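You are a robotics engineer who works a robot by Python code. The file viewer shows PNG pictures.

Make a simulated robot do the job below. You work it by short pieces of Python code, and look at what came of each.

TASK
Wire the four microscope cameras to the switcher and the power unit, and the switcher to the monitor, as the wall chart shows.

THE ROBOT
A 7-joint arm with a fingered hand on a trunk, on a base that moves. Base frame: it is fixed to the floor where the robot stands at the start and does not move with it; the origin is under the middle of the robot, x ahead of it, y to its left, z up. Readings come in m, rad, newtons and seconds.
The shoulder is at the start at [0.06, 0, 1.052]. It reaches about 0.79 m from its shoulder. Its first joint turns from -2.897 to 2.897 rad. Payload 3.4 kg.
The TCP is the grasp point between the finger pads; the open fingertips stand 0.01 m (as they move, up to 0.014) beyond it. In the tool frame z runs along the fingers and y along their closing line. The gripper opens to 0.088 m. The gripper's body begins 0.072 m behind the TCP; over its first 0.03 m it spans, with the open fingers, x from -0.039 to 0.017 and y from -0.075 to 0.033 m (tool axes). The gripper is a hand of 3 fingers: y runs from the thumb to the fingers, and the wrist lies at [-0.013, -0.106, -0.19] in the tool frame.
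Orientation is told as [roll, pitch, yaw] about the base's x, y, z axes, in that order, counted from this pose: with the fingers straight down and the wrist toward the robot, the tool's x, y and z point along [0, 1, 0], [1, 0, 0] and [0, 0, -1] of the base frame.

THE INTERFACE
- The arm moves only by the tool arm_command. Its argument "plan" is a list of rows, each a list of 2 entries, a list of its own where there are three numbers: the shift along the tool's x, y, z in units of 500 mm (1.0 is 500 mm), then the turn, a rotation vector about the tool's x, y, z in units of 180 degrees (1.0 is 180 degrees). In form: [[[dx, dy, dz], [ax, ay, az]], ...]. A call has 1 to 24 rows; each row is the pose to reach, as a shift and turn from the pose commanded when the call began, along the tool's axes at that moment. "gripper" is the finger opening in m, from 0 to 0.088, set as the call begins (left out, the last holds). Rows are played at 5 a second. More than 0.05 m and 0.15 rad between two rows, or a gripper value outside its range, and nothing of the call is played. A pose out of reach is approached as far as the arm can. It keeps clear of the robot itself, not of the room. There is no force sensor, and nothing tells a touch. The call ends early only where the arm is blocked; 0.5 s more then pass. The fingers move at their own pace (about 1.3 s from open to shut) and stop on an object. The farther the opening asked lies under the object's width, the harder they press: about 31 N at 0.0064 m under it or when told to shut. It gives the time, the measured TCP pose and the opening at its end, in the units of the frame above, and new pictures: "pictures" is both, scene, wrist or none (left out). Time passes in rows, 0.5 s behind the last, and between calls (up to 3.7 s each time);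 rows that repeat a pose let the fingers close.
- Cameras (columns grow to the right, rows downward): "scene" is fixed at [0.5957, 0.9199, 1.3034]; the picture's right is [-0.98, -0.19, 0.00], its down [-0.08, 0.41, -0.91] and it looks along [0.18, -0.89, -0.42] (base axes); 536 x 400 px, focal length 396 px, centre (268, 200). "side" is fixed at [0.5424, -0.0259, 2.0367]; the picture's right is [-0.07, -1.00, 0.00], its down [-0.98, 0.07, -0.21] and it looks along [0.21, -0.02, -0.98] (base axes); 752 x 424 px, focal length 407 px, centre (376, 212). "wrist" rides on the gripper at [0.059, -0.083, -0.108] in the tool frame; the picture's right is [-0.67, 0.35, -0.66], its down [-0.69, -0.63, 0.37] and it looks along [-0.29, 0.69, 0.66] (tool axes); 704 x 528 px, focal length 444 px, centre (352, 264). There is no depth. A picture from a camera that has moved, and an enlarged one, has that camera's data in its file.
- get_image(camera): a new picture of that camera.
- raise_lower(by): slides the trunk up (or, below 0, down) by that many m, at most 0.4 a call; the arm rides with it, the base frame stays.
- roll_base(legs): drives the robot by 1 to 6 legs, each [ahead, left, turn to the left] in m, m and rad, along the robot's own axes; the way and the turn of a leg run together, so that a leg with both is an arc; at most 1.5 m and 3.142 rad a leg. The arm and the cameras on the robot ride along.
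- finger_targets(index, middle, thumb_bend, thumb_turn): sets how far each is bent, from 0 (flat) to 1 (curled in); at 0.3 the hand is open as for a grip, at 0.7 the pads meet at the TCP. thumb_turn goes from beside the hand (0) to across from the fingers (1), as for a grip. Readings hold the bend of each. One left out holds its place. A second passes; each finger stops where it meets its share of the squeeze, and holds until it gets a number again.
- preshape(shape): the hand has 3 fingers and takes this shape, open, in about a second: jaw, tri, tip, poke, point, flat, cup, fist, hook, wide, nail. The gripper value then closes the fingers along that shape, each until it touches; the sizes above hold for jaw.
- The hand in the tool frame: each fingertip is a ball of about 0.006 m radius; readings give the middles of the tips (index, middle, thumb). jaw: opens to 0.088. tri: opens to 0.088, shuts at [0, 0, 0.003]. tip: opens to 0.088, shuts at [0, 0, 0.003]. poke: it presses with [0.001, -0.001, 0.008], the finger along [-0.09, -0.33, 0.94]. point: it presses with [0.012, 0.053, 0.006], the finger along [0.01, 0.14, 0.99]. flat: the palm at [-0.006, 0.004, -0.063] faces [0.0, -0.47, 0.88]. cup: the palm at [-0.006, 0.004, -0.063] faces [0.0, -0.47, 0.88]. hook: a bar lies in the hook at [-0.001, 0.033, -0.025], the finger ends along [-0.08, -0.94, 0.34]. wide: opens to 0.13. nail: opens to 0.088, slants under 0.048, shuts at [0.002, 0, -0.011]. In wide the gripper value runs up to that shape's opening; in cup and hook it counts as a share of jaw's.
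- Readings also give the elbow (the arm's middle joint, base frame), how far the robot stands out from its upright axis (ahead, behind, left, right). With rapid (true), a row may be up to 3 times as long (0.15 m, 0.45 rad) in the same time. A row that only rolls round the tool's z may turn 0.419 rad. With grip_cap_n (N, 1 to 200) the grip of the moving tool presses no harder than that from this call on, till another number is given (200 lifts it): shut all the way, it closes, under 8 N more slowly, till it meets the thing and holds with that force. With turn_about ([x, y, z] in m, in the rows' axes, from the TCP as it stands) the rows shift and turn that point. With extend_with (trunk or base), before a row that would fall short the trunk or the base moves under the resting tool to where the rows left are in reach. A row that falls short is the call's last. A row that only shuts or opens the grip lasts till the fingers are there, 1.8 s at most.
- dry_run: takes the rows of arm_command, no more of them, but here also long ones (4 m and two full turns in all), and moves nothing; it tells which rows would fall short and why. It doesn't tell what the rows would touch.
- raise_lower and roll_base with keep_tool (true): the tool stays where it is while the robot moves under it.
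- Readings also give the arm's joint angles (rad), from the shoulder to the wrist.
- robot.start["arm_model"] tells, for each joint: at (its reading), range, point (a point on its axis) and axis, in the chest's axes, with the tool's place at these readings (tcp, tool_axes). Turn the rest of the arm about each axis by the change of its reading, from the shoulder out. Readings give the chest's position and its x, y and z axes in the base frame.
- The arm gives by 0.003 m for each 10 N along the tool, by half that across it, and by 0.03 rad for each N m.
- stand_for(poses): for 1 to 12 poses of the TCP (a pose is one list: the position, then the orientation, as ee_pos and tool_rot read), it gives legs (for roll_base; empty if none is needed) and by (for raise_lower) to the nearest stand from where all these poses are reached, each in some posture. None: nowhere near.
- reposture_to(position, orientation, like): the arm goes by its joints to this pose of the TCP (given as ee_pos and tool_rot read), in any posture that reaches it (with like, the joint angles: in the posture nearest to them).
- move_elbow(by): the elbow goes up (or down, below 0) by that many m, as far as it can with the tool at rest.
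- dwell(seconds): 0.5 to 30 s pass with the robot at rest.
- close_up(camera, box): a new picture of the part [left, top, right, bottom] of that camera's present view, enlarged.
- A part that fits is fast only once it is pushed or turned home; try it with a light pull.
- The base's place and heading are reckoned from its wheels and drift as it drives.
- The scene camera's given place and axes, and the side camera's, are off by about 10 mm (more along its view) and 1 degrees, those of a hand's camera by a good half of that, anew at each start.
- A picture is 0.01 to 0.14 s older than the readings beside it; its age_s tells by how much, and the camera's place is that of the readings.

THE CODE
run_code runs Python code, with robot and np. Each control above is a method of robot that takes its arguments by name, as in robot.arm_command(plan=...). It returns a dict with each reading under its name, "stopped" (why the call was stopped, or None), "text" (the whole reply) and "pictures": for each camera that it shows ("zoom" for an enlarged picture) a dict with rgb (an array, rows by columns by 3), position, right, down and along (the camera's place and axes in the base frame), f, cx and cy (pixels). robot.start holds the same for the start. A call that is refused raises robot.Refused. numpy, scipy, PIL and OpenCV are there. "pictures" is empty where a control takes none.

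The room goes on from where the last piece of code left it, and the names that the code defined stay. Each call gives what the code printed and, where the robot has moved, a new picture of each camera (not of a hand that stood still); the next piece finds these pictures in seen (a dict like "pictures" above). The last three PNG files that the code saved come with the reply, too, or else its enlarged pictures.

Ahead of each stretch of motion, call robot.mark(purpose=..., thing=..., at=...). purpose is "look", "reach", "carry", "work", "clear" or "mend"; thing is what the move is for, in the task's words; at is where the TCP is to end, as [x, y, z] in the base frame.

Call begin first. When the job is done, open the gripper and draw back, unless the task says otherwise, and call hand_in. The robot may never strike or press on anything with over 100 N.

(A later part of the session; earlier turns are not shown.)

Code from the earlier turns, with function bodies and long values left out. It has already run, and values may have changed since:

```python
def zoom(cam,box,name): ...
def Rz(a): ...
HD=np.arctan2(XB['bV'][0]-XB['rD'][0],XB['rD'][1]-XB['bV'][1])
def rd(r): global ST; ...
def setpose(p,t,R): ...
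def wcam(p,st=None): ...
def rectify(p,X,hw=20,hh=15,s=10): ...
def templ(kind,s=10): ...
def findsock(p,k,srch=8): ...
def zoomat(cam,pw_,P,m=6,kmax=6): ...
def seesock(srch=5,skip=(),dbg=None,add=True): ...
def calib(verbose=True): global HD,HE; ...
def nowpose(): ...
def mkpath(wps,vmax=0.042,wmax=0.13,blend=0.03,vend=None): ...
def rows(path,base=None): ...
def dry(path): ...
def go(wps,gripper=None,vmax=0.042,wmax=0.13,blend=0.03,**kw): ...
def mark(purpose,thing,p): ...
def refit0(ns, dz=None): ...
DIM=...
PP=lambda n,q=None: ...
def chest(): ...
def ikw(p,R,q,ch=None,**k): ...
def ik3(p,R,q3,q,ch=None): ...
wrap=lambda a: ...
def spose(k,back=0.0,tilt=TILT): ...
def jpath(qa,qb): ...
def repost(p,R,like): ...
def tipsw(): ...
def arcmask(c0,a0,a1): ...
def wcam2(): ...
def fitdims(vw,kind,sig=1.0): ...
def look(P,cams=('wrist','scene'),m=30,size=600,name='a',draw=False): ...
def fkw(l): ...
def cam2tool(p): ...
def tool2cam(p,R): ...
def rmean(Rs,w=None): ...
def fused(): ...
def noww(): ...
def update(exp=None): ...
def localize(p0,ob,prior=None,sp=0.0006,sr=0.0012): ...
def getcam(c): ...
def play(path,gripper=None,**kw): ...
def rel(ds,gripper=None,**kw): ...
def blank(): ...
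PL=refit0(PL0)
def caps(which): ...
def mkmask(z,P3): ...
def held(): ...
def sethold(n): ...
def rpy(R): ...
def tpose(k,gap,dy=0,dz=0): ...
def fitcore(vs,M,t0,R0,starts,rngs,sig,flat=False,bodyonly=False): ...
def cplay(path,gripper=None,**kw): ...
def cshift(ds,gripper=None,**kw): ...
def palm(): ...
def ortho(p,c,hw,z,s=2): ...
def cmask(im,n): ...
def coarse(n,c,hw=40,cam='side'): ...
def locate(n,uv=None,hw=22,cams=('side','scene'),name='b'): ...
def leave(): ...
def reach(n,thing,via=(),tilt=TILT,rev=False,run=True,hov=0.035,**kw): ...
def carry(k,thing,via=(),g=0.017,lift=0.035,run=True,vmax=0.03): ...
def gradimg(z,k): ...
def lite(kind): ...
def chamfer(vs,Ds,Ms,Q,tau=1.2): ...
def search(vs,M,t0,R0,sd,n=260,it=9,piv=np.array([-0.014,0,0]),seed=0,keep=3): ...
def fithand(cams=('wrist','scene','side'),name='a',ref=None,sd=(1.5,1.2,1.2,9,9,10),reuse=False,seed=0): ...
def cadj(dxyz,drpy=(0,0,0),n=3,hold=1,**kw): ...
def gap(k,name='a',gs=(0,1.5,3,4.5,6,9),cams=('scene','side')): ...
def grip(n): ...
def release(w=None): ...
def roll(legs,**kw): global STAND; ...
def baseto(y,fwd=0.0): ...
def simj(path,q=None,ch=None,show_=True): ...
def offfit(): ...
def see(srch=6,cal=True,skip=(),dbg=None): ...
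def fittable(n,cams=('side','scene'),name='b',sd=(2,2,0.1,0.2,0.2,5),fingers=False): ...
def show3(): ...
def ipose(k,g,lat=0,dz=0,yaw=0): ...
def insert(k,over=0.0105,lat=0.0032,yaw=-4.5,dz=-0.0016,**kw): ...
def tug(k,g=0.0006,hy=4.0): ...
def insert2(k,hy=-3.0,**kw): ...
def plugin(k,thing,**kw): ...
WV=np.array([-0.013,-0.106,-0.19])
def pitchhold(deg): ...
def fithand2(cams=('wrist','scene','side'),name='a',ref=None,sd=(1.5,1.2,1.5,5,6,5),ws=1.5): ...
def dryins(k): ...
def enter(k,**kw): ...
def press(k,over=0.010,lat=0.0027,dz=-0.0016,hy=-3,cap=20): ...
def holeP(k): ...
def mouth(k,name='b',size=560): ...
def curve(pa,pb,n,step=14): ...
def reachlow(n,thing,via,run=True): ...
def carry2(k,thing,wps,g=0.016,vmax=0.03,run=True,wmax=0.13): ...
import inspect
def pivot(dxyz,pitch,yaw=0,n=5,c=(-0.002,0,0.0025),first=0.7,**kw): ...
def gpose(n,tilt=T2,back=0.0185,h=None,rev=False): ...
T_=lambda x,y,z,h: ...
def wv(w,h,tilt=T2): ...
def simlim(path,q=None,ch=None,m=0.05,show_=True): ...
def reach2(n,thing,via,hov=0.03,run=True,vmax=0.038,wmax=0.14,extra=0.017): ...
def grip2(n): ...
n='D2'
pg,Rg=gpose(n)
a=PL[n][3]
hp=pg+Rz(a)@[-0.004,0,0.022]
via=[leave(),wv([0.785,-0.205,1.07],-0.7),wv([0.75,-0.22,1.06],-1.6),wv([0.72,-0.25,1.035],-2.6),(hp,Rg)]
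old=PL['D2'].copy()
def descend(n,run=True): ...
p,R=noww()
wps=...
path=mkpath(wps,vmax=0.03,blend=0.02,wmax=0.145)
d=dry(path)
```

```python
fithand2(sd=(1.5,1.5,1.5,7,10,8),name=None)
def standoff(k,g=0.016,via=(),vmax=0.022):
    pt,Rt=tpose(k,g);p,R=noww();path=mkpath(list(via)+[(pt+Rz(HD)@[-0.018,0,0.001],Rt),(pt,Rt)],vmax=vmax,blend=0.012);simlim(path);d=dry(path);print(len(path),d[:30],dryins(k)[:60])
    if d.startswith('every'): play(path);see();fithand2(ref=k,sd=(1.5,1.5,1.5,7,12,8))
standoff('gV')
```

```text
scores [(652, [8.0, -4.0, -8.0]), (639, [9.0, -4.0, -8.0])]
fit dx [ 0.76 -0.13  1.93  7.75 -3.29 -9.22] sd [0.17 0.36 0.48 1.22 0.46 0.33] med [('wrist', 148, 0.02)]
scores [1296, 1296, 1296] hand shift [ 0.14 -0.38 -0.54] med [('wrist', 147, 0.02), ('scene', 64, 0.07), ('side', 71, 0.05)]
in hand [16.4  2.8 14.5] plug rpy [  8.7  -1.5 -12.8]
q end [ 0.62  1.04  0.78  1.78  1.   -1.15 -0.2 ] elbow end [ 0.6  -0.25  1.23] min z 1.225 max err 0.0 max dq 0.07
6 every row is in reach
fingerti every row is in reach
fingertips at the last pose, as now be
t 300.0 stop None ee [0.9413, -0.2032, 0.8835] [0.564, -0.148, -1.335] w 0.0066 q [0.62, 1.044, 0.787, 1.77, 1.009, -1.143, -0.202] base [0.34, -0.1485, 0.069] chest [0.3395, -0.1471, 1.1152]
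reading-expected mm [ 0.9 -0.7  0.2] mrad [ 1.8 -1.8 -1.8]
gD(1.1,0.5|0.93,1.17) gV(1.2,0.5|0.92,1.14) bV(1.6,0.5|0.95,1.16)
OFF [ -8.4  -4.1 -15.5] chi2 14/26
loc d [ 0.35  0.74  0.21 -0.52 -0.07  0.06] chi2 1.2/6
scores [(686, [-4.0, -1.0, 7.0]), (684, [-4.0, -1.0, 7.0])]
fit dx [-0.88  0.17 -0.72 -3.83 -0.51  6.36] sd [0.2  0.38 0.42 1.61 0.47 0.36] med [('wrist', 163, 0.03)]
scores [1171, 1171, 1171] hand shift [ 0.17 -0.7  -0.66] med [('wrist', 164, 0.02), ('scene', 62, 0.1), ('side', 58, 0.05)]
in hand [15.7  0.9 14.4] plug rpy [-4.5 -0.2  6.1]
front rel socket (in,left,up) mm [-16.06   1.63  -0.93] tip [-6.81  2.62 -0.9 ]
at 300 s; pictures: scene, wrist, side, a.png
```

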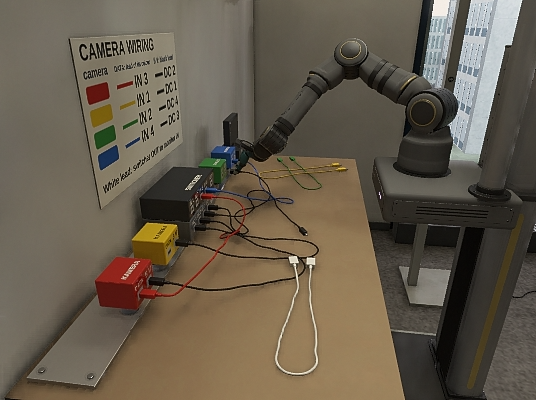

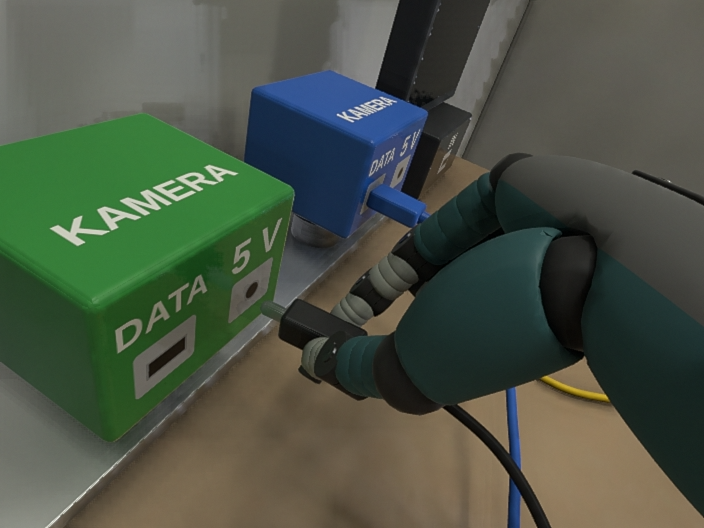

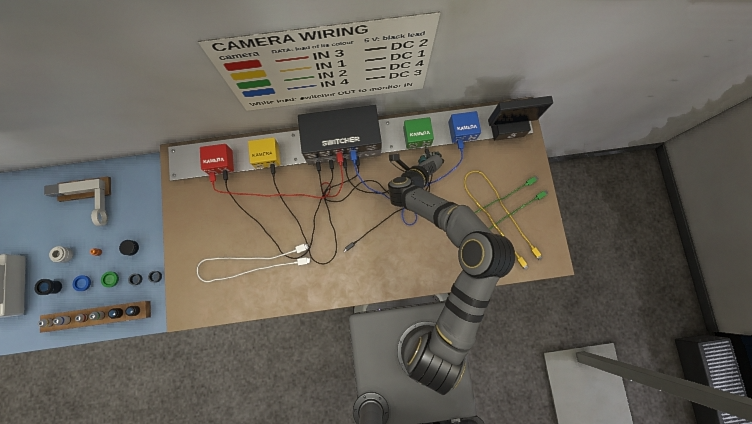

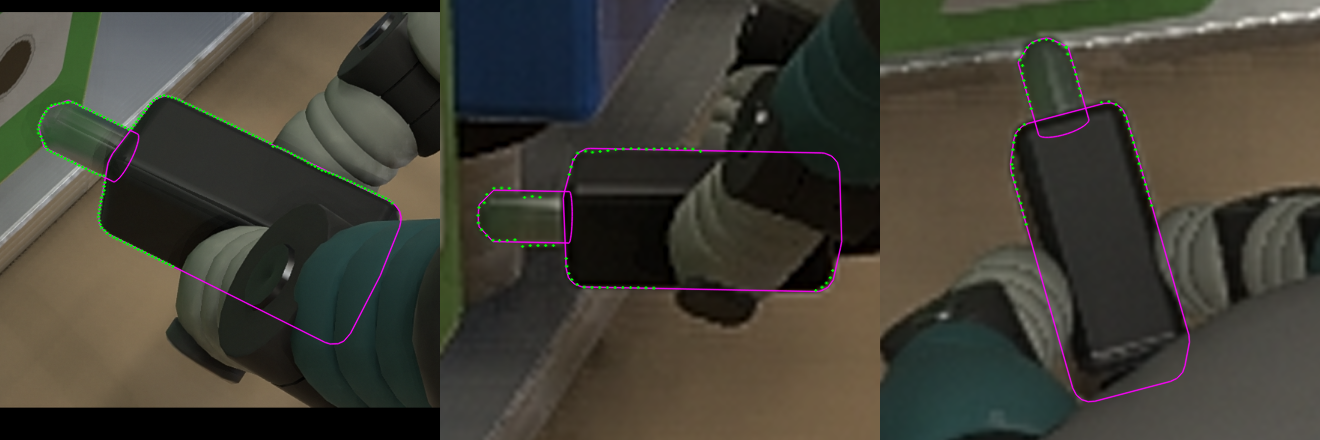

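```python
mark('work','black lead of DC 4 into the green camera 5 V',tpose('gV',0)[0])
g=enter('gV')
if g<6.8: press('gV',dz=-0.0024,over=0.0095)
else: mouth('gV')
```

```text
t 301.9 stop None ee [0.9525, -0.201, 0.8876] [0.563, -0.072, -1.437] w 0.0065 q [0.6, 1.077, 0.819, 1.662, 1.134, -1.155, -0.237] base [0.34, -0.1485, 0.069] chest [0.339, -0.1472, 1.1152]
reading-cmd mm [-0.4  0.4  3.6] mrad [-0.8 -0.2  3.3] tips [0.0001, 0.0102, 0.0034] [0.0007, -0.0092, 0.0023]
GAP gV 6.75 [0.5 0.1] rpy [-0.6  0.7  3.4] alts [(495, np.float64(6.7)), (495, np.float64(6.9)), (494, np.float64(6.8)), (385, np.float64(6.8)), (373, np.float64(6.5)), (339, np.float64(6.7))] in hand [12.3  1.  16.2] was [15.7  0.9 14.4]
t 303.5 stop None ee [0.9609, -0.2003, 0.8843] [0.56, -0.071, -1.55] w 0.0056 q [0.518, 1.141, 0.815, 1.518, 1.215, -1.243, -0.25] base [0.3399, -0.1485, 0.069] chest [0.3357, -0.1482, 1.1143]
reading-cmd mm [-5.6 -2.2  2.6] mrad [-1.6  3.9 -5.7] tips [-0.0004, 0.011, 0.0037] [-0.0023, -0.0065, 0.0017]
GAP gV 0.02 [0.1 0.1] rpy [-2.6 -1.9 -0.2] alts [(488, np.float64(0.0)), (488, np.float64(0.0)), (480, np.float64(0.2)), (447, np.float64(0.4)), (355, np.float64(-0.0)), (344, np.float64(0.3))] in hand [12.3 -0.2 12.4] was [15.7  0.9 14.4]
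t 305.0 stop None ee [0.9578, -0.2009, 0.8848] [0.56, -0.07, -1.423] w 0.0071 q [0.592, 1.08, 0.808, 1.642, 1.136, -1.134, -0.253] base [0.3402, -0.1484, 0.069] chest [0.3397, -0.1471, 1.1145]
reading-cmd mm [ 0.7 -0.   0.6] mrad [0.6 2.2 0.4] tips [0.0012, 0.0104, 0.0035] [0.0031, -0.0094, 0.0032]
GAP gV -0.00 [0.1 0.1] rpy [-0.   0.1 -1.2] alts [(513, np.float64(-0.0)), (506, np.float64(0.2)), (497, np.float64(0.2)), (466, np.float64(-0.0)), (375, np.float64(-0.1)), (372, np.float64(0.1))] in hand [15.3  1.  14.7] was [15.7  0.9 14.4]
DONE gV
at 305 s; pictures: scene, wrist, side, a.png
```

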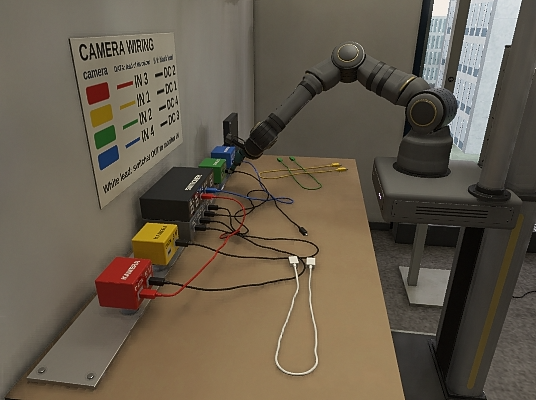

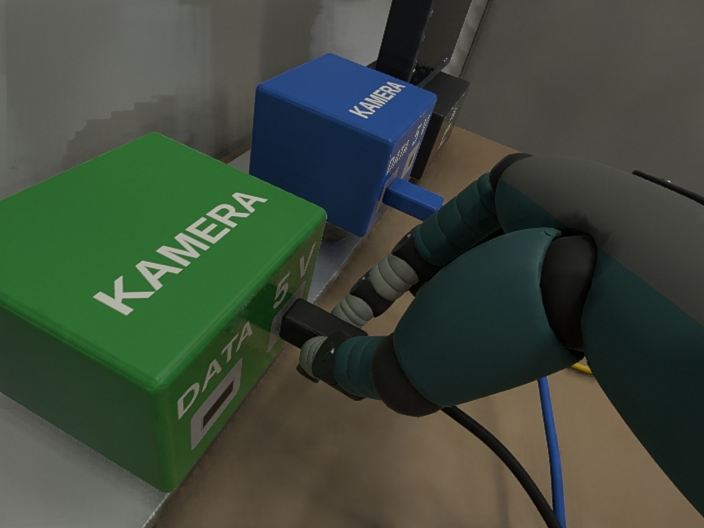

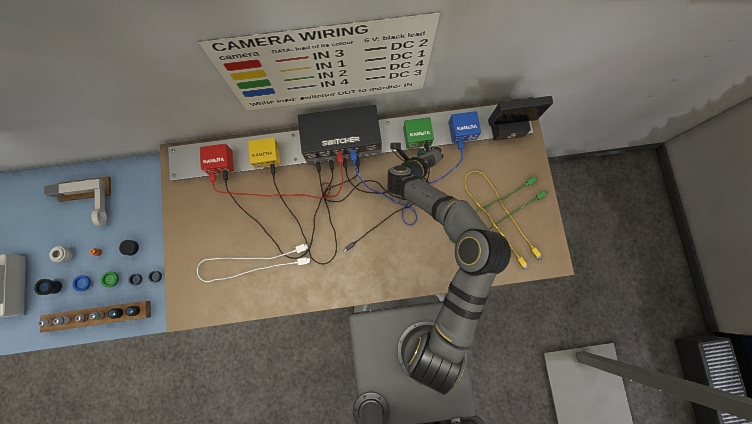

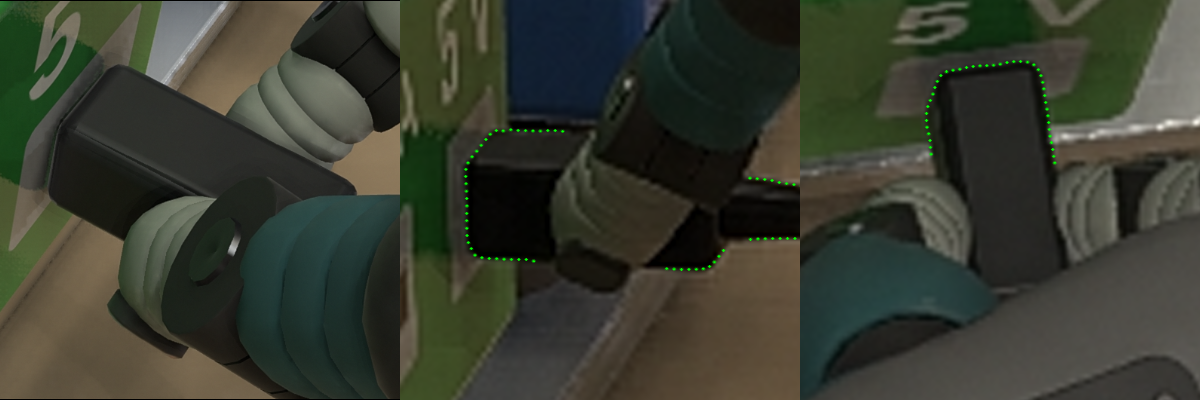

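```python
locate('C2',uv=(349,246),name='b')
n='C2';pg,Rg=gpose(n);a=PL[n][3];hp=pg+Rz(a)@[-0.004,0,0.022];print((pg+Rg@WV).round(3))
viaC=lambda:[leave(),wv([0.785,-0.11,1.075],-0.7),wv([0.755,-0.11,1.07],-1.6),wv([0.72,-0.115,1.055],-2.6),wv([0.685,-0.12,1.03],-3.5),(hp,Rg)]
path=mkpath(viaC(),vmax=0.04,blend=0.025,wmax=0.147);o,el=simlim(path+[(pg,Rg)]);print(np.c_[o,el,[p for p,R in path+[(pg,Rg)]]][::3].round(2));print(len(path),dry(path)[:30])
```

```text
coarse C2 0.94 [0.677  0.0545 0.8244 2.1468] 123.0
scores [(1112, [0.0, -0.0, 0.0]), (1101, [-0.0, 0.0, 0.0]), (1100, [-0.0, -0.0, 0.0])]
fit dx [ 0.07  0.03  0.1   0.   -0.02  0.08] sd [0.12 0.05 0.09 0.29 0.23 0.2 ] med [('side', 133, 0.05), ('scene', 112, 0.06)]
C2 [0.677  0.0545 0.8246 2.1481] heading 123.1 [  0.   -0.  119.5]
[ 0.666 -0.12   0.976]
q end [0.99 1.22 0.92 2.26 2.79 0.02 2.67] elbow end [ 0.56 -0.33  1.18] min z 1.184 max err 0.0 max dq 0.14
[[ 0.63  1.02  0.83  1.72  1.15 -1.14 -0.23  0.6  -0.25  1.23  0.93 -0.21  0.9 ]
 [ 0.67  0.94  0.88  1.84  1.36 -1.38  0.01  0.59 -0.25  1.25  0.87 -0.24  0.92]
 [ 0.72  0.92  0.92  1.86  1.6  -1.56  0.26  0.58 -0.26  1.26  0.81 -0.27  0.93]
 [ 0.72  0.93  0.95  1.89  1.9  -1.72  0.62  0.58 -0.26  1.25  0.73 -0.25  0.92]
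 [ 0.8   0.91  0.98  1.98  2.21 -1.72  0.97  0.57 -0.27  1.26  0.66 -0.23  0.92]
 [ 0.8   0.95  0.99  1.97  2.5  -1.63  1.31  0.57 -0.27  1.25  0.61 -0.17  0.92]
 [ 0.86  0.94  1.    2.06  2.74 -1.4   1.6   0.56 -0.28  1.25  0.58 -0.11  0.91]
 [ 0.99  1.05  1.08  2.14  2.81 -1.15  1.91  0.55 -0.31  1.23  0.58 -0.06  0.9 ]
 [ 1.07  1.14  1.11  2.2   2.81 -0.82  2.2   0.54 -0.33  1.21  0.6  -0.01  0.89]
 [ 1.09  1.16  1.07  2.27  2.81 -0.43  2.44  0.54 -0.34  1.2   0.64  0.03  0.87]
 [ 1.04  1.16  0.99  2.29  2.81 -0.07  2.67  0.55 -0.33  1.2   0.69  0.03  0.85]]
32 every row is in reach
fingerti
at 305 s; pictures: scene, wrist, side, b.png
```

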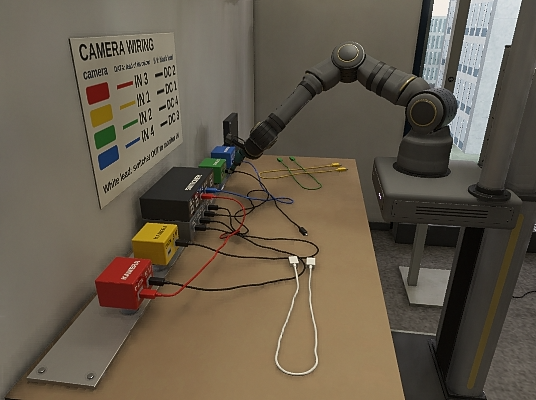

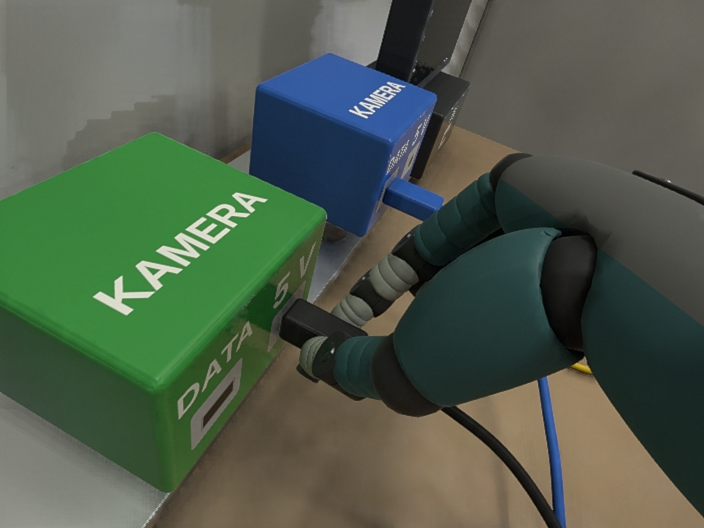

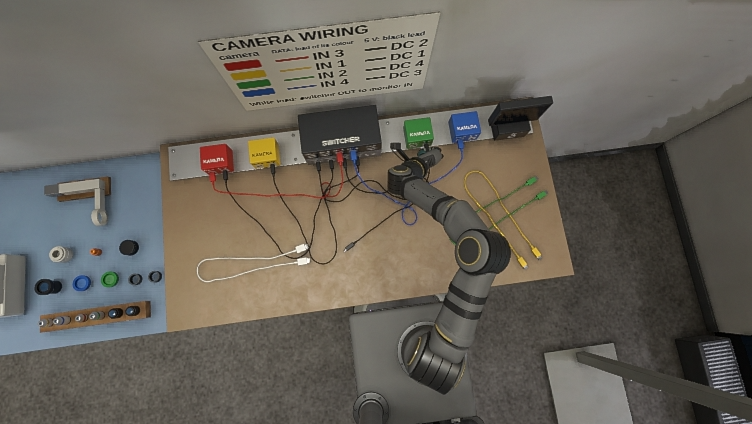

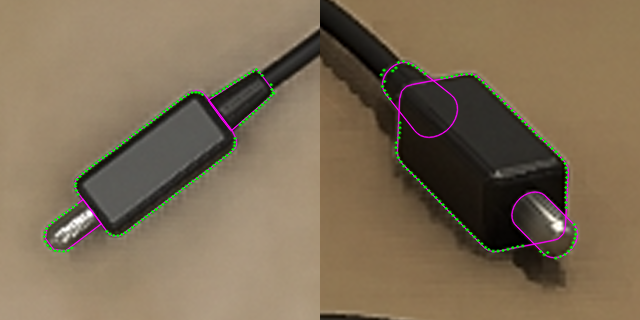

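```python
mark('clear','black lead at the green camera',leave()[0]);release()
path=mkpath(viaC(),vmax=0.04,blend=0.025,wmax=0.147)
mark('reach','black lead of DC 3, free plug',pg);play(path,gripper=0.029);print(noww()[0]-hp,ST['elbow'])
old=PL[n].copy();fittable(n,cams=('wrist',),sd=(3,3,0.1,0.2,0.2,3),fingers=True);print((PL[n]-old).round(4))
```

```text
t 306.5 stop None ee [0.9557, -0.2005, 0.8863] [0.56, -0.07, -1.424] w 0.0229 q [0.592, 1.079, 0.808, 1.646, 1.138, -1.134, -0.251] base [0.34, -0.1485, 0.069] chest [0.3381, -0.1461, 1.1153]
reading-cmd mm [-0.5  0.7  1.1] mrad [ 1.3  2.1 -0.4] tips [0.0002, 0.0168, 0.0035] [-0.0003, -0.0183, 0.0034]
t 310.4 stop None ee [0.6266, -0.1734, 0.9166] [0.612, 0.006, 2.757] w 0.0284 q [0.815, 0.967, 1.005, 1.965, 2.484, -1.646, 1.325] base [0.34, -0.1485, 0.069] chest [0.3379, -0.1462, 1.1152]
reading-expected mm [1.3 0.  0.6] mrad [-3.8 -4.1  0.8]
t 314.2 stop None ee [0.6991, 0.0347, 0.8494] [0.612, -0.005, 0.596] w 0.0284 q [1.045, 1.183, 0.983, 2.278, 2.541, -0.038, 2.941] base [0.34, -0.1485, 0.069] chest [0.3376, -0.1471, 1.1151]
reading-expected mm [ 0.2 -1.8 -1. ] mrad [ 3.2 -4.9  4.5]
[ 0.0003 -0.0018 -0.001 ] [0.5607, -0.3327, 1.1967]
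scores [(472, [5.0, 1.0, -1.0]), (469, [5.0, 1.0, -1.0]), (364, [0.0, -0.0, 3.0])]
fit dx [-2.27  2.7   4.8   8.09  1.92 -2.58] sd [0.18 0.44 0.69 2.28 0.79 0.56] med [('wrist', 167, 0.07)]
C2 [0.6765 0.0514 0.8288 2.1056] heading 120.6 [  8.1   2.1 117.1]
[-0.0005 -0.0031  0.0042 -0.0425]
at 314 s; pictures: scene, wrist, side, b.png
```

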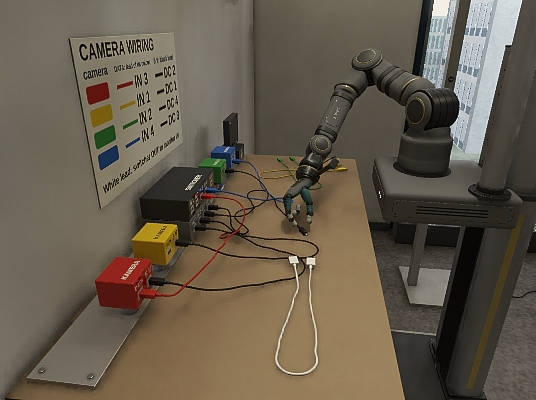

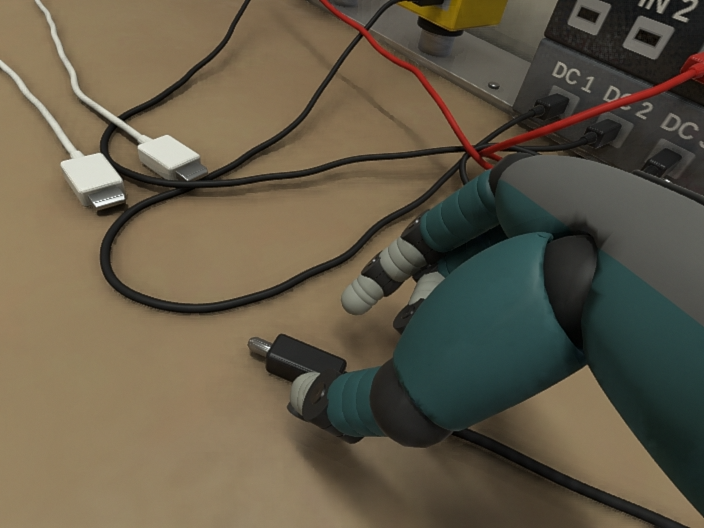

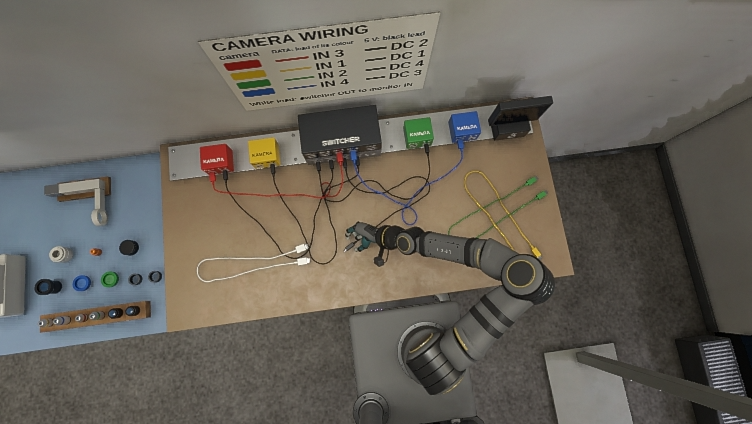

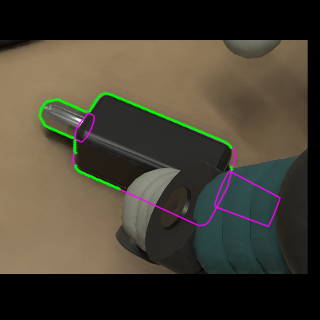

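```python
PL[n]=old+[0.0013,-0.0016,0,-0.01]
zw=zoom('wrist',[45,115,215,235],'c');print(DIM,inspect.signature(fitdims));print(zw.keys())
WW=(zw,noww(),getcam('wrist'))
descend(n);grip2(n);fithand2(sd=(1.5,1.5,1.5,5,5,8))
```

```text
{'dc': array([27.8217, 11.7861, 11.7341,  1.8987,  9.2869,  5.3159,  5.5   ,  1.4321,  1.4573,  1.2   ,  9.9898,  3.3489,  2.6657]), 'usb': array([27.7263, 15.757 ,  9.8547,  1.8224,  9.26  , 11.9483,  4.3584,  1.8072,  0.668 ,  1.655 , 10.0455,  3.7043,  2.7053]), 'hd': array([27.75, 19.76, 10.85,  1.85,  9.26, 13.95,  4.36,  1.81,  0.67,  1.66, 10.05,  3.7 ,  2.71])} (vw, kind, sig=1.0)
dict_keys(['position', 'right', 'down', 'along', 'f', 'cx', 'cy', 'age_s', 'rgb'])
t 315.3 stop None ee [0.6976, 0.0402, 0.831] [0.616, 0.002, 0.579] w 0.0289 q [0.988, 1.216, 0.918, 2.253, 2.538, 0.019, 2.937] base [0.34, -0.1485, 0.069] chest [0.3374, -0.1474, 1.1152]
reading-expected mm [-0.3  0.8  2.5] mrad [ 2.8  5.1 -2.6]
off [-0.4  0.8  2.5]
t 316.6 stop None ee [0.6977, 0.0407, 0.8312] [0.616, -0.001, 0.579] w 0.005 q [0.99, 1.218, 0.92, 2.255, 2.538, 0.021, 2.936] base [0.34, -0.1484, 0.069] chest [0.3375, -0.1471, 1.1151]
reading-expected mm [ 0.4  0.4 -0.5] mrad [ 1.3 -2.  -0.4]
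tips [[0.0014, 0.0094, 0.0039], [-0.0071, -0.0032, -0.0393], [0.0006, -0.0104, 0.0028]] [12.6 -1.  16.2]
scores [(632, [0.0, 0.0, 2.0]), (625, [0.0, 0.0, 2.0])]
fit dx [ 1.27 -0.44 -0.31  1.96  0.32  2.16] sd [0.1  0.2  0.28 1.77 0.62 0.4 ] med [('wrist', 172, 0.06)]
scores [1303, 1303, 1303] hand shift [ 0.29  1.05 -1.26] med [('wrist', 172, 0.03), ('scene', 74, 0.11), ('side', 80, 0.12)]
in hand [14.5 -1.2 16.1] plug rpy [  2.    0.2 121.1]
at 317 s; pictures: scene, wrist, side, c.png, a.png
```

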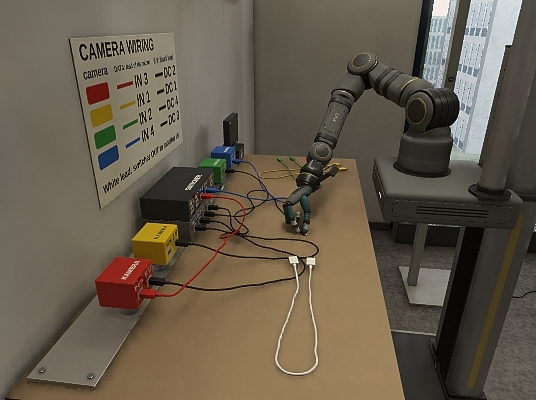

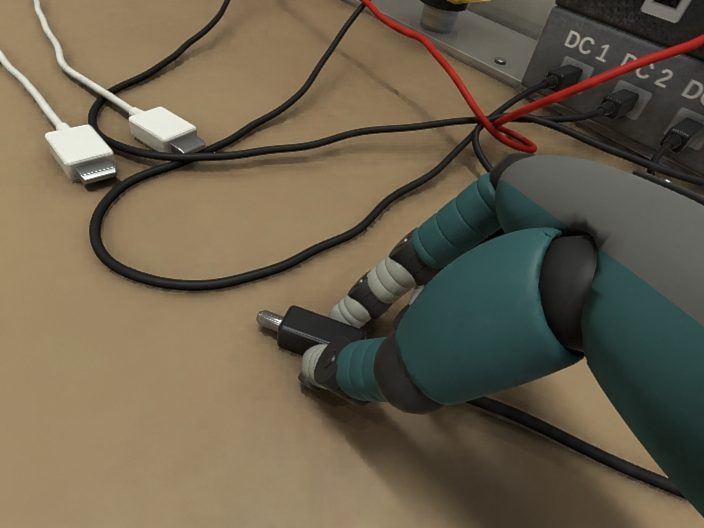

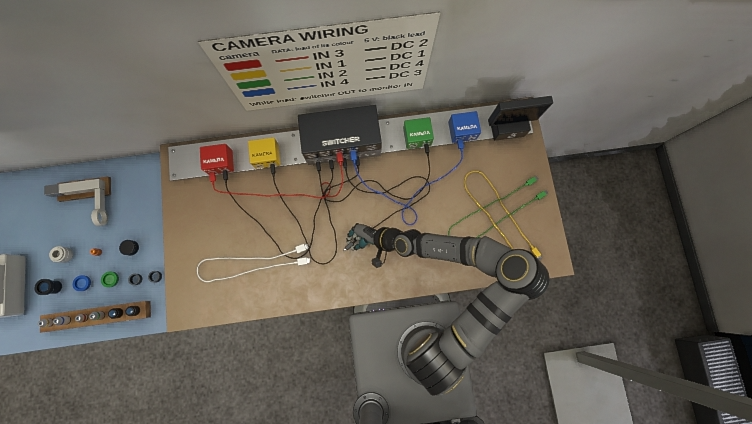

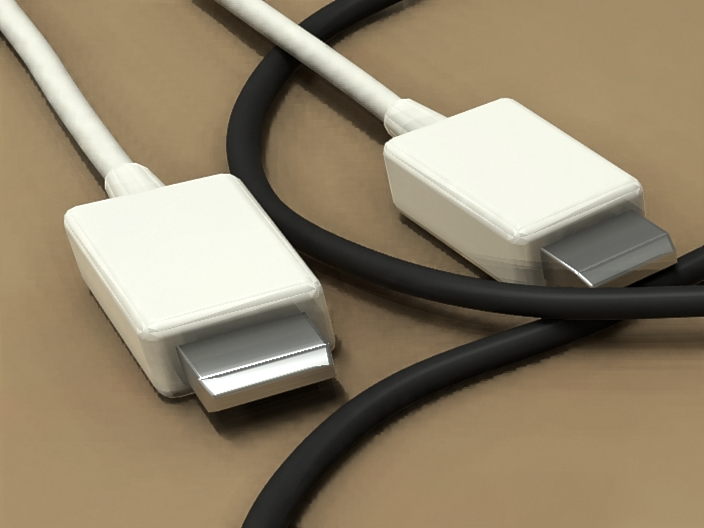

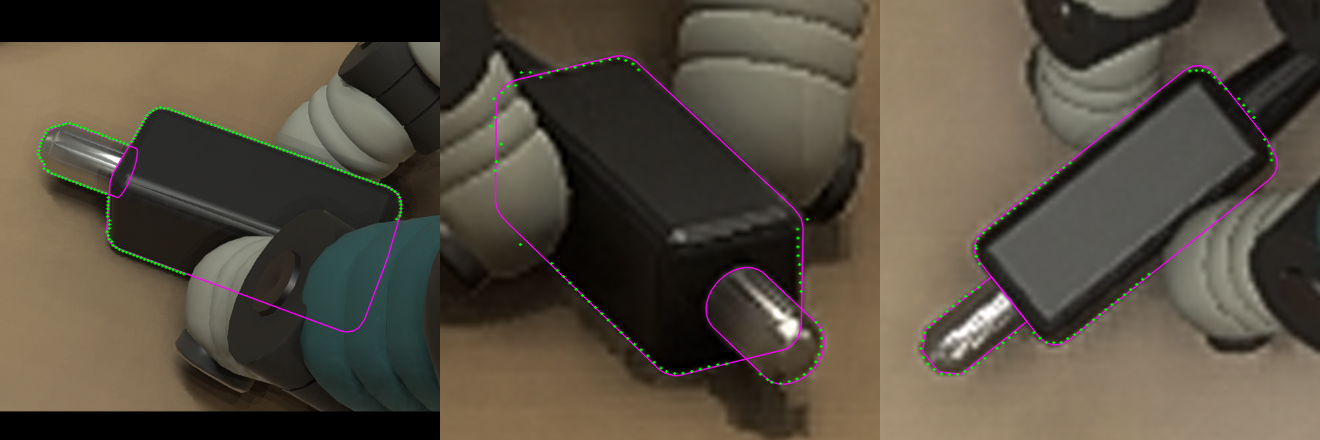

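```python
p,R=noww()
wps=[(p+[0.001,-0.003,0.015],R),T_(0.66,0.005,0.85,-3.5),T_(0.64,-0.06,0.853,-2.8),T_(0.648,-0.15,0.855,-2.0),T_(0.69,-0.24,0.86,-1.3),T_(0.77,-0.315,0.872,-0.65),T_(0.865,-0.347,0.888,0.0)]
path=mkpath(wps,vmax=0.03,blend=0.02,wmax=0.145);o,el=simlim(path);print(o[::4].round(2));d=dry(path);print(len(path),d[:60])
if d.startswith('every'):
    mark('carry','black lead of DC 3 to the blue camera 5 V',tpose('bV',0)[0]);play(path);zoom('side',[300,130,500,290],'d');zoom('scene',[190,140,350,260],'c');see(10);fithand2(sd=(1.5,1.5,1.5,7,10,8))
```

```text
q end [ 1.14  1.03  0.93  1.95  0.92 -1.04 -0.17] elbow end [ 0.52 -0.34  1.23] min z 1.122 max err 0.0 max dq 0.19
[[ 1.01  1.2   0.95  2.26  2.54 -0.02  2.94]
 [ 1.1   1.44  1.13  2.04  2.48 -0.7   2.56]
 [ 0.97  1.49  1.18  1.82  2.47 -1.23  2.19]
 [ 0.83  1.48  1.16  1.69  2.36 -1.62  1.82]
 [ 0.78  1.42  1.12  1.73  2.12 -1.84  1.41]
 [ 0.84  1.29  1.06  1.9   1.75 -1.86  0.92]
 [ 0.97  1.13  0.99  2.01  1.34 -1.64  0.39]
 [ 1.1   1.04  0.94  1.99  0.99 -1.19 -0.06]]
31 every row is in reach
fingertips at the last pose, as now be
t 320.5 stop None ee [0.6587, -0.1491, 0.8558] [0.61, 0.0, 2.719] w 0.0068 q [0.777, 1.391, 1.107, 1.726, 2.225, -1.775, 1.497] base [0.34, -0.1485, 0.069] chest [0.3384, -0.1478, 1.1127]
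reading-expected mm [ 0.  -1.5  1.3] mrad [0.1 0.1 1. ]
t 324.1 stop None ee [0.8784, -0.3427, 0.8893] [0.608, -0.01, -1.559] w 0.0069 q [0.993, 0.89, 0.759, 1.951, 0.995, -0.925, -0.072] base [0.34, -0.1485, 0.069] chest [0.3378, -0.1481, 1.1153]
reading-expected mm [-0.8 -0.5  1.6] mrad [-8.4  3.3 -2.7]
bV(-0.0,-1.7|0.97,1.13) MON(0.4,-1.2|0.96,1.13)
OFF [ -8.6  -4.2 -14.8] chi2 21/30
loc d [-0.3   0.51 -1.49 -0.66  0.35  1.77] chi2 5.5/4
scores [(734, [1.0, -3.0, -2.0]), (732, [1.0, -3.0, -2.0])]
fit dx [-0.09  0.22  1.04  1.35 -2.46 -2.38] sd [0.2  0.46 0.57 1.9  0.5  0.43] med [('wrist', 168, 0.04)]
scores [1320, 1320, 1320] hand shift [ 0.15 -0.48 -0.7 ] med [('wrist', 169, 0.03), ('scene', 61, 0.08), ('side', 67, 0.05)]
in hand [15.4 -0.8 14.7] plug rpy [ 2.9 -1.6 -3.7]
at 324 s; pictures: scene, wrist, side, d.png, c.png, a.png
```

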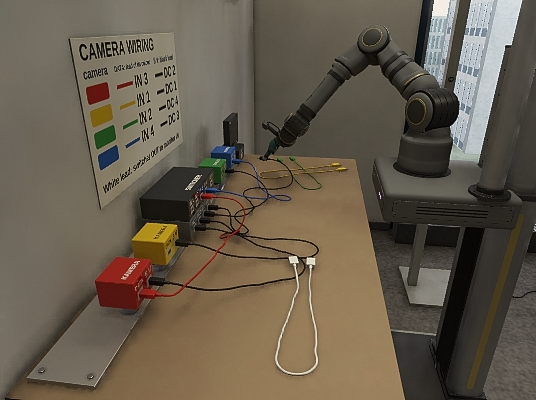

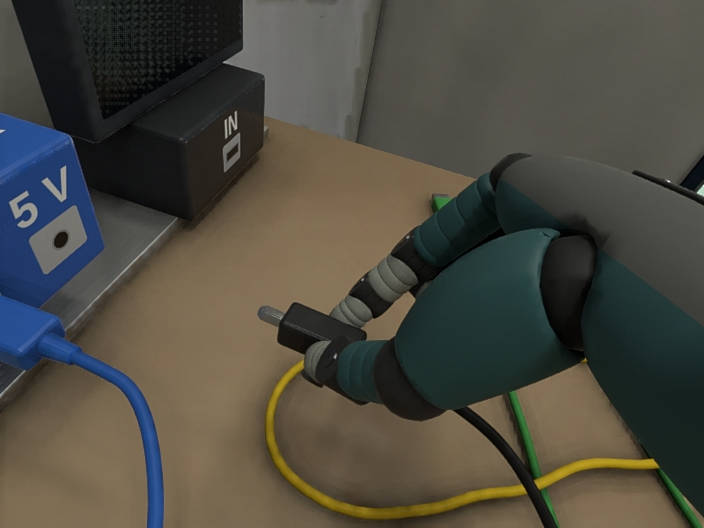

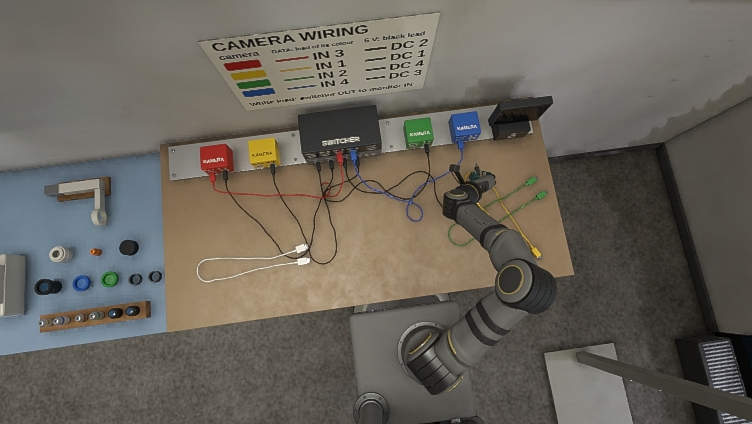

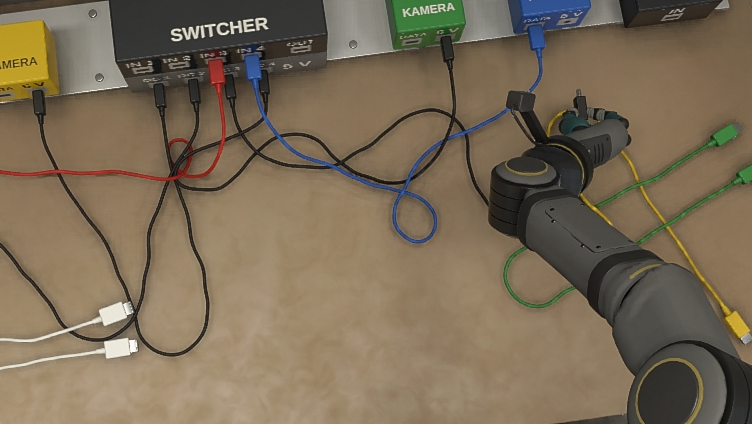

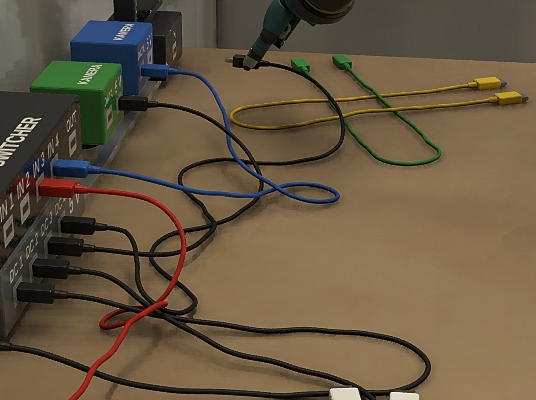

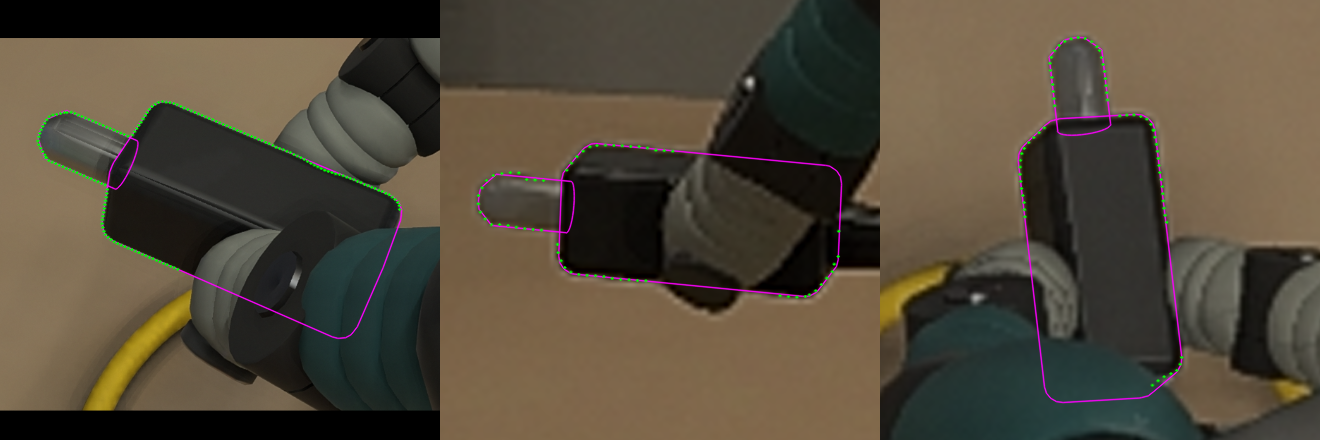

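```python
standoff('bV')
```

```text
q end [ 0.82  1.06  0.72  1.6   1.07 -0.91 -0.31] elbow end [ 0.58 -0.29  1.22] min z 1.221 max err 0.0 max dq 0.1
5 every row is in reach
fingerti every row is in reach
fingertips at the last pose, as now be
t 325.5 stop None ee [0.9503, -0.3427, 0.8873] [0.58, -0.054, -1.491] w 0.0075 q [0.834, 1.051, 0.728, 1.604, 1.08, -0.902, -0.323] base [0.34, -0.1485, 0.069] chest [0.3376, -0.1483, 1.1139]
reading-expected mm [-1.6  0.   2.1] mrad [6.  0.3 0.5]
bV(0.8,0.4|0.92,1.14)
OFF [ -8.6  -4.2 -14.7] chi2 21/32
loc d [ 0.6   1.2  -0.61  0.02  0.09  0.2 ] chi2 3.4/2
scores [(703, [-0.0, -1.0, 1.0]), (700, [-0.0, -1.0, 1.0])]
fit dx [-0.01  0.31  0.1  -0.26 -0.68  1.13] sd [0.17 0.58 0.7  1.58 1.41 1.23] med [('wrist', 167, 0.03)]
scores [1200, 1200, 1200] hand shift [-0.05 -0.54 -0.75] med [('wrist', 168, 0.03), ('scene', 57, 0.09), ('side', 58, 0.08)]
in hand [15.5 -1.2 14.6] plug rpy [ 1.2 -0.5  1.1]
front rel socket (in,left,up) mm [-16.89   1.16   0.86] tip [-7.59  1.33  0.94]
at 325 s; pictures: scene, wrist, side, a.png
```

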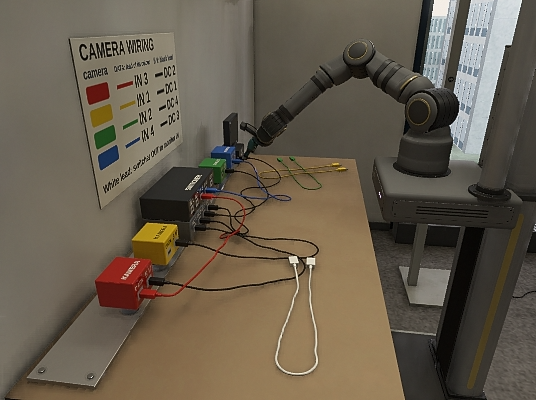

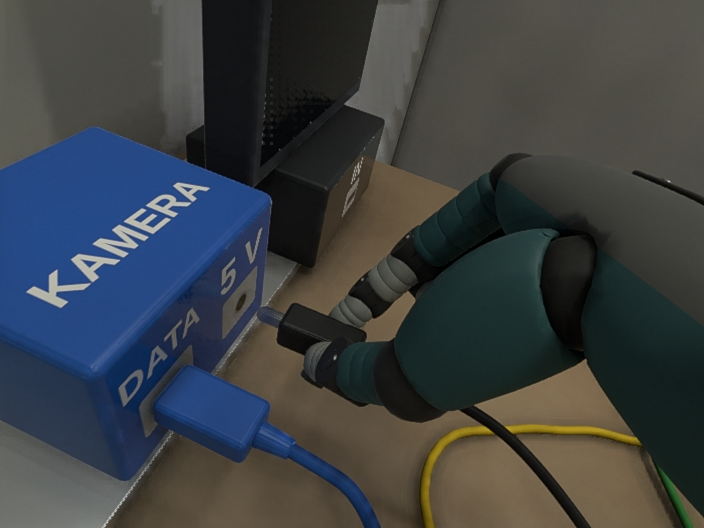

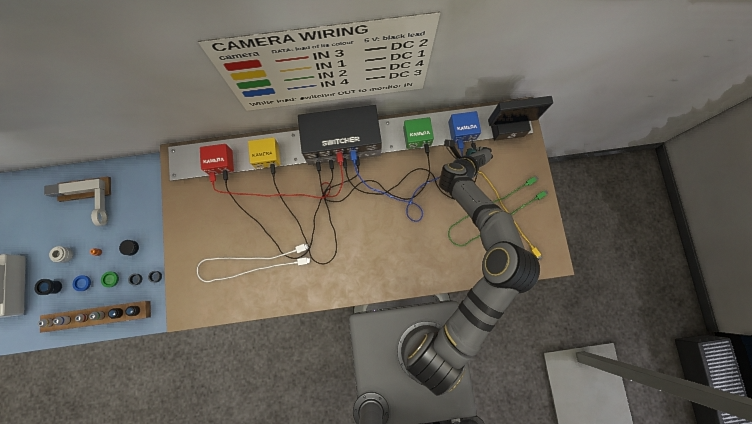

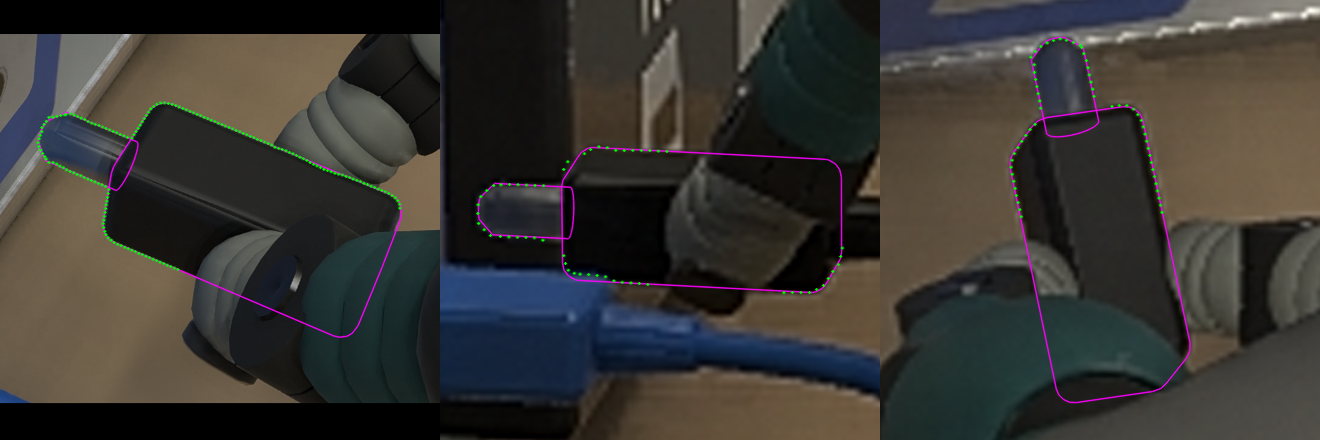

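```python
plugin('bV','black lead of DC 3 into the blue camera 5 V',dz=-0.0024,over=0.0098)
```

```text
t 328.2 stop None ee [0.9718, -0.3404, 0.885] [0.567, -0.078, -1.553] w 0.0059 q [0.735, 1.131, 0.716, 1.435, 1.157, -0.974, -0.391] base [0.3399, -0.1485, 0.069] chest [0.3355, -0.1476, 1.1153]
reading-cmd mm [-6.3 -2.1  2.2] mrad [-2.5  4.5 -8.1] tips [-0.0001, 0.01, 0.0037] [-0.0032, -0.0081, 0.0026]
GAP bV 3.98 [-0.5  0. ] rpy [-3.4 -3.9  0.2] alts [(384, np.float64(4.0)), (383, np.float64(4.0)), (285, np.float64(4.9)), (249, np.float64(4.2)), (248, np.float64(5.2)), (242, np.float64(1.8))] in hand [ 9.2 -0.4 10.7] was [15.5 -1.2 14.6]
at 328 s; pictures: scene, wrist, side, a.png
```

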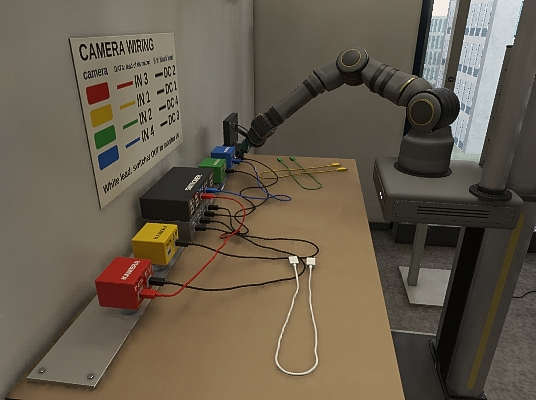

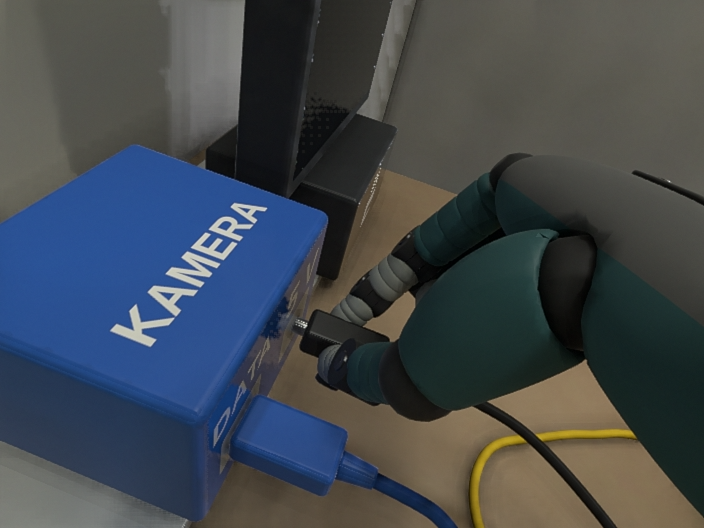

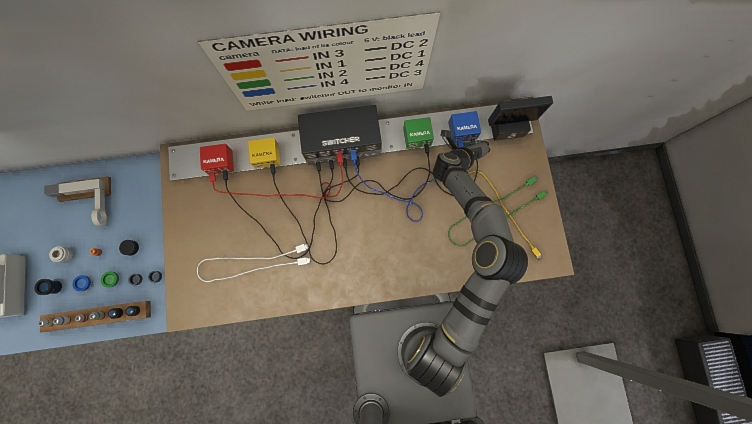

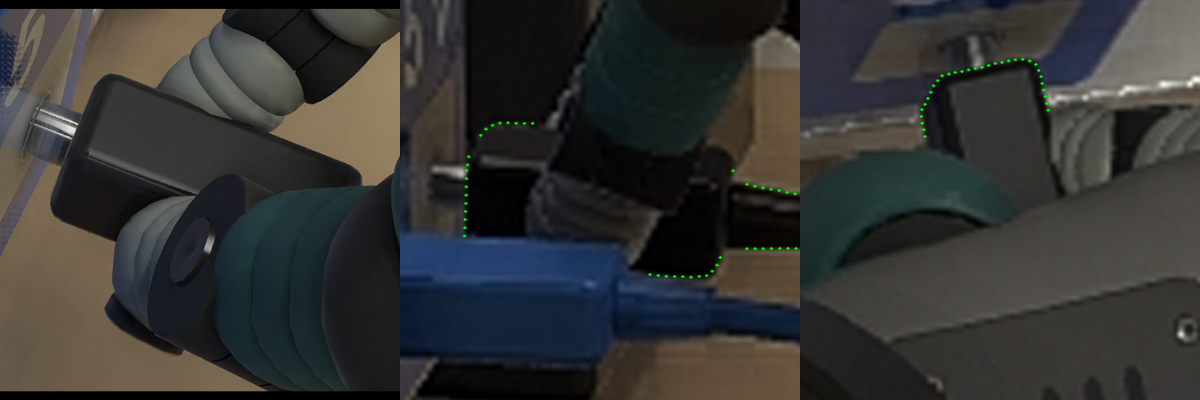

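```python
cadj([0.5,0.2,1.4],n=1,hold=1,gripper=0.0,grip_cap_n=23);g=gap('bV')
if g>0.35: cadj([min(g,3)+0.8,0.3,-0.2],n=2,hold=0);g=gap('bV')
```

```text
t 329.1 stop None ee [0.9741, -0.3403, 0.8865] [0.568, -0.076, -1.552] w 0.0055 q [0.733, 1.131, 0.717, 1.429, 1.159, -0.97, -0.396] base [0.3401, -0.1484, 0.069] chest [0.3362, -0.1472, 1.1145]
reading-cmd mm [-3.6 -2.3  2.5] mrad [-1.2  3.5 -5.1] tips [0.001, 0.0103, 0.0026] [-0.001, -0.0081, 0.0025]
GAP bV -0.06 [-0. -0.] rpy [-0.5 -0.5  0.1] alts [(356, np.float64(-0.1)), (333, np.float64(0.3)), (324, np.float64(0.5)), (254, np.float64(0.0)), (246, np.float64(-0.3)), (240, np.float64(0.2))] in hand [ 9.1 -1.1 12.3] was [15.5 -1.2 14.6]
at 329 s; pictures: scene, wrist, side, a.png
```

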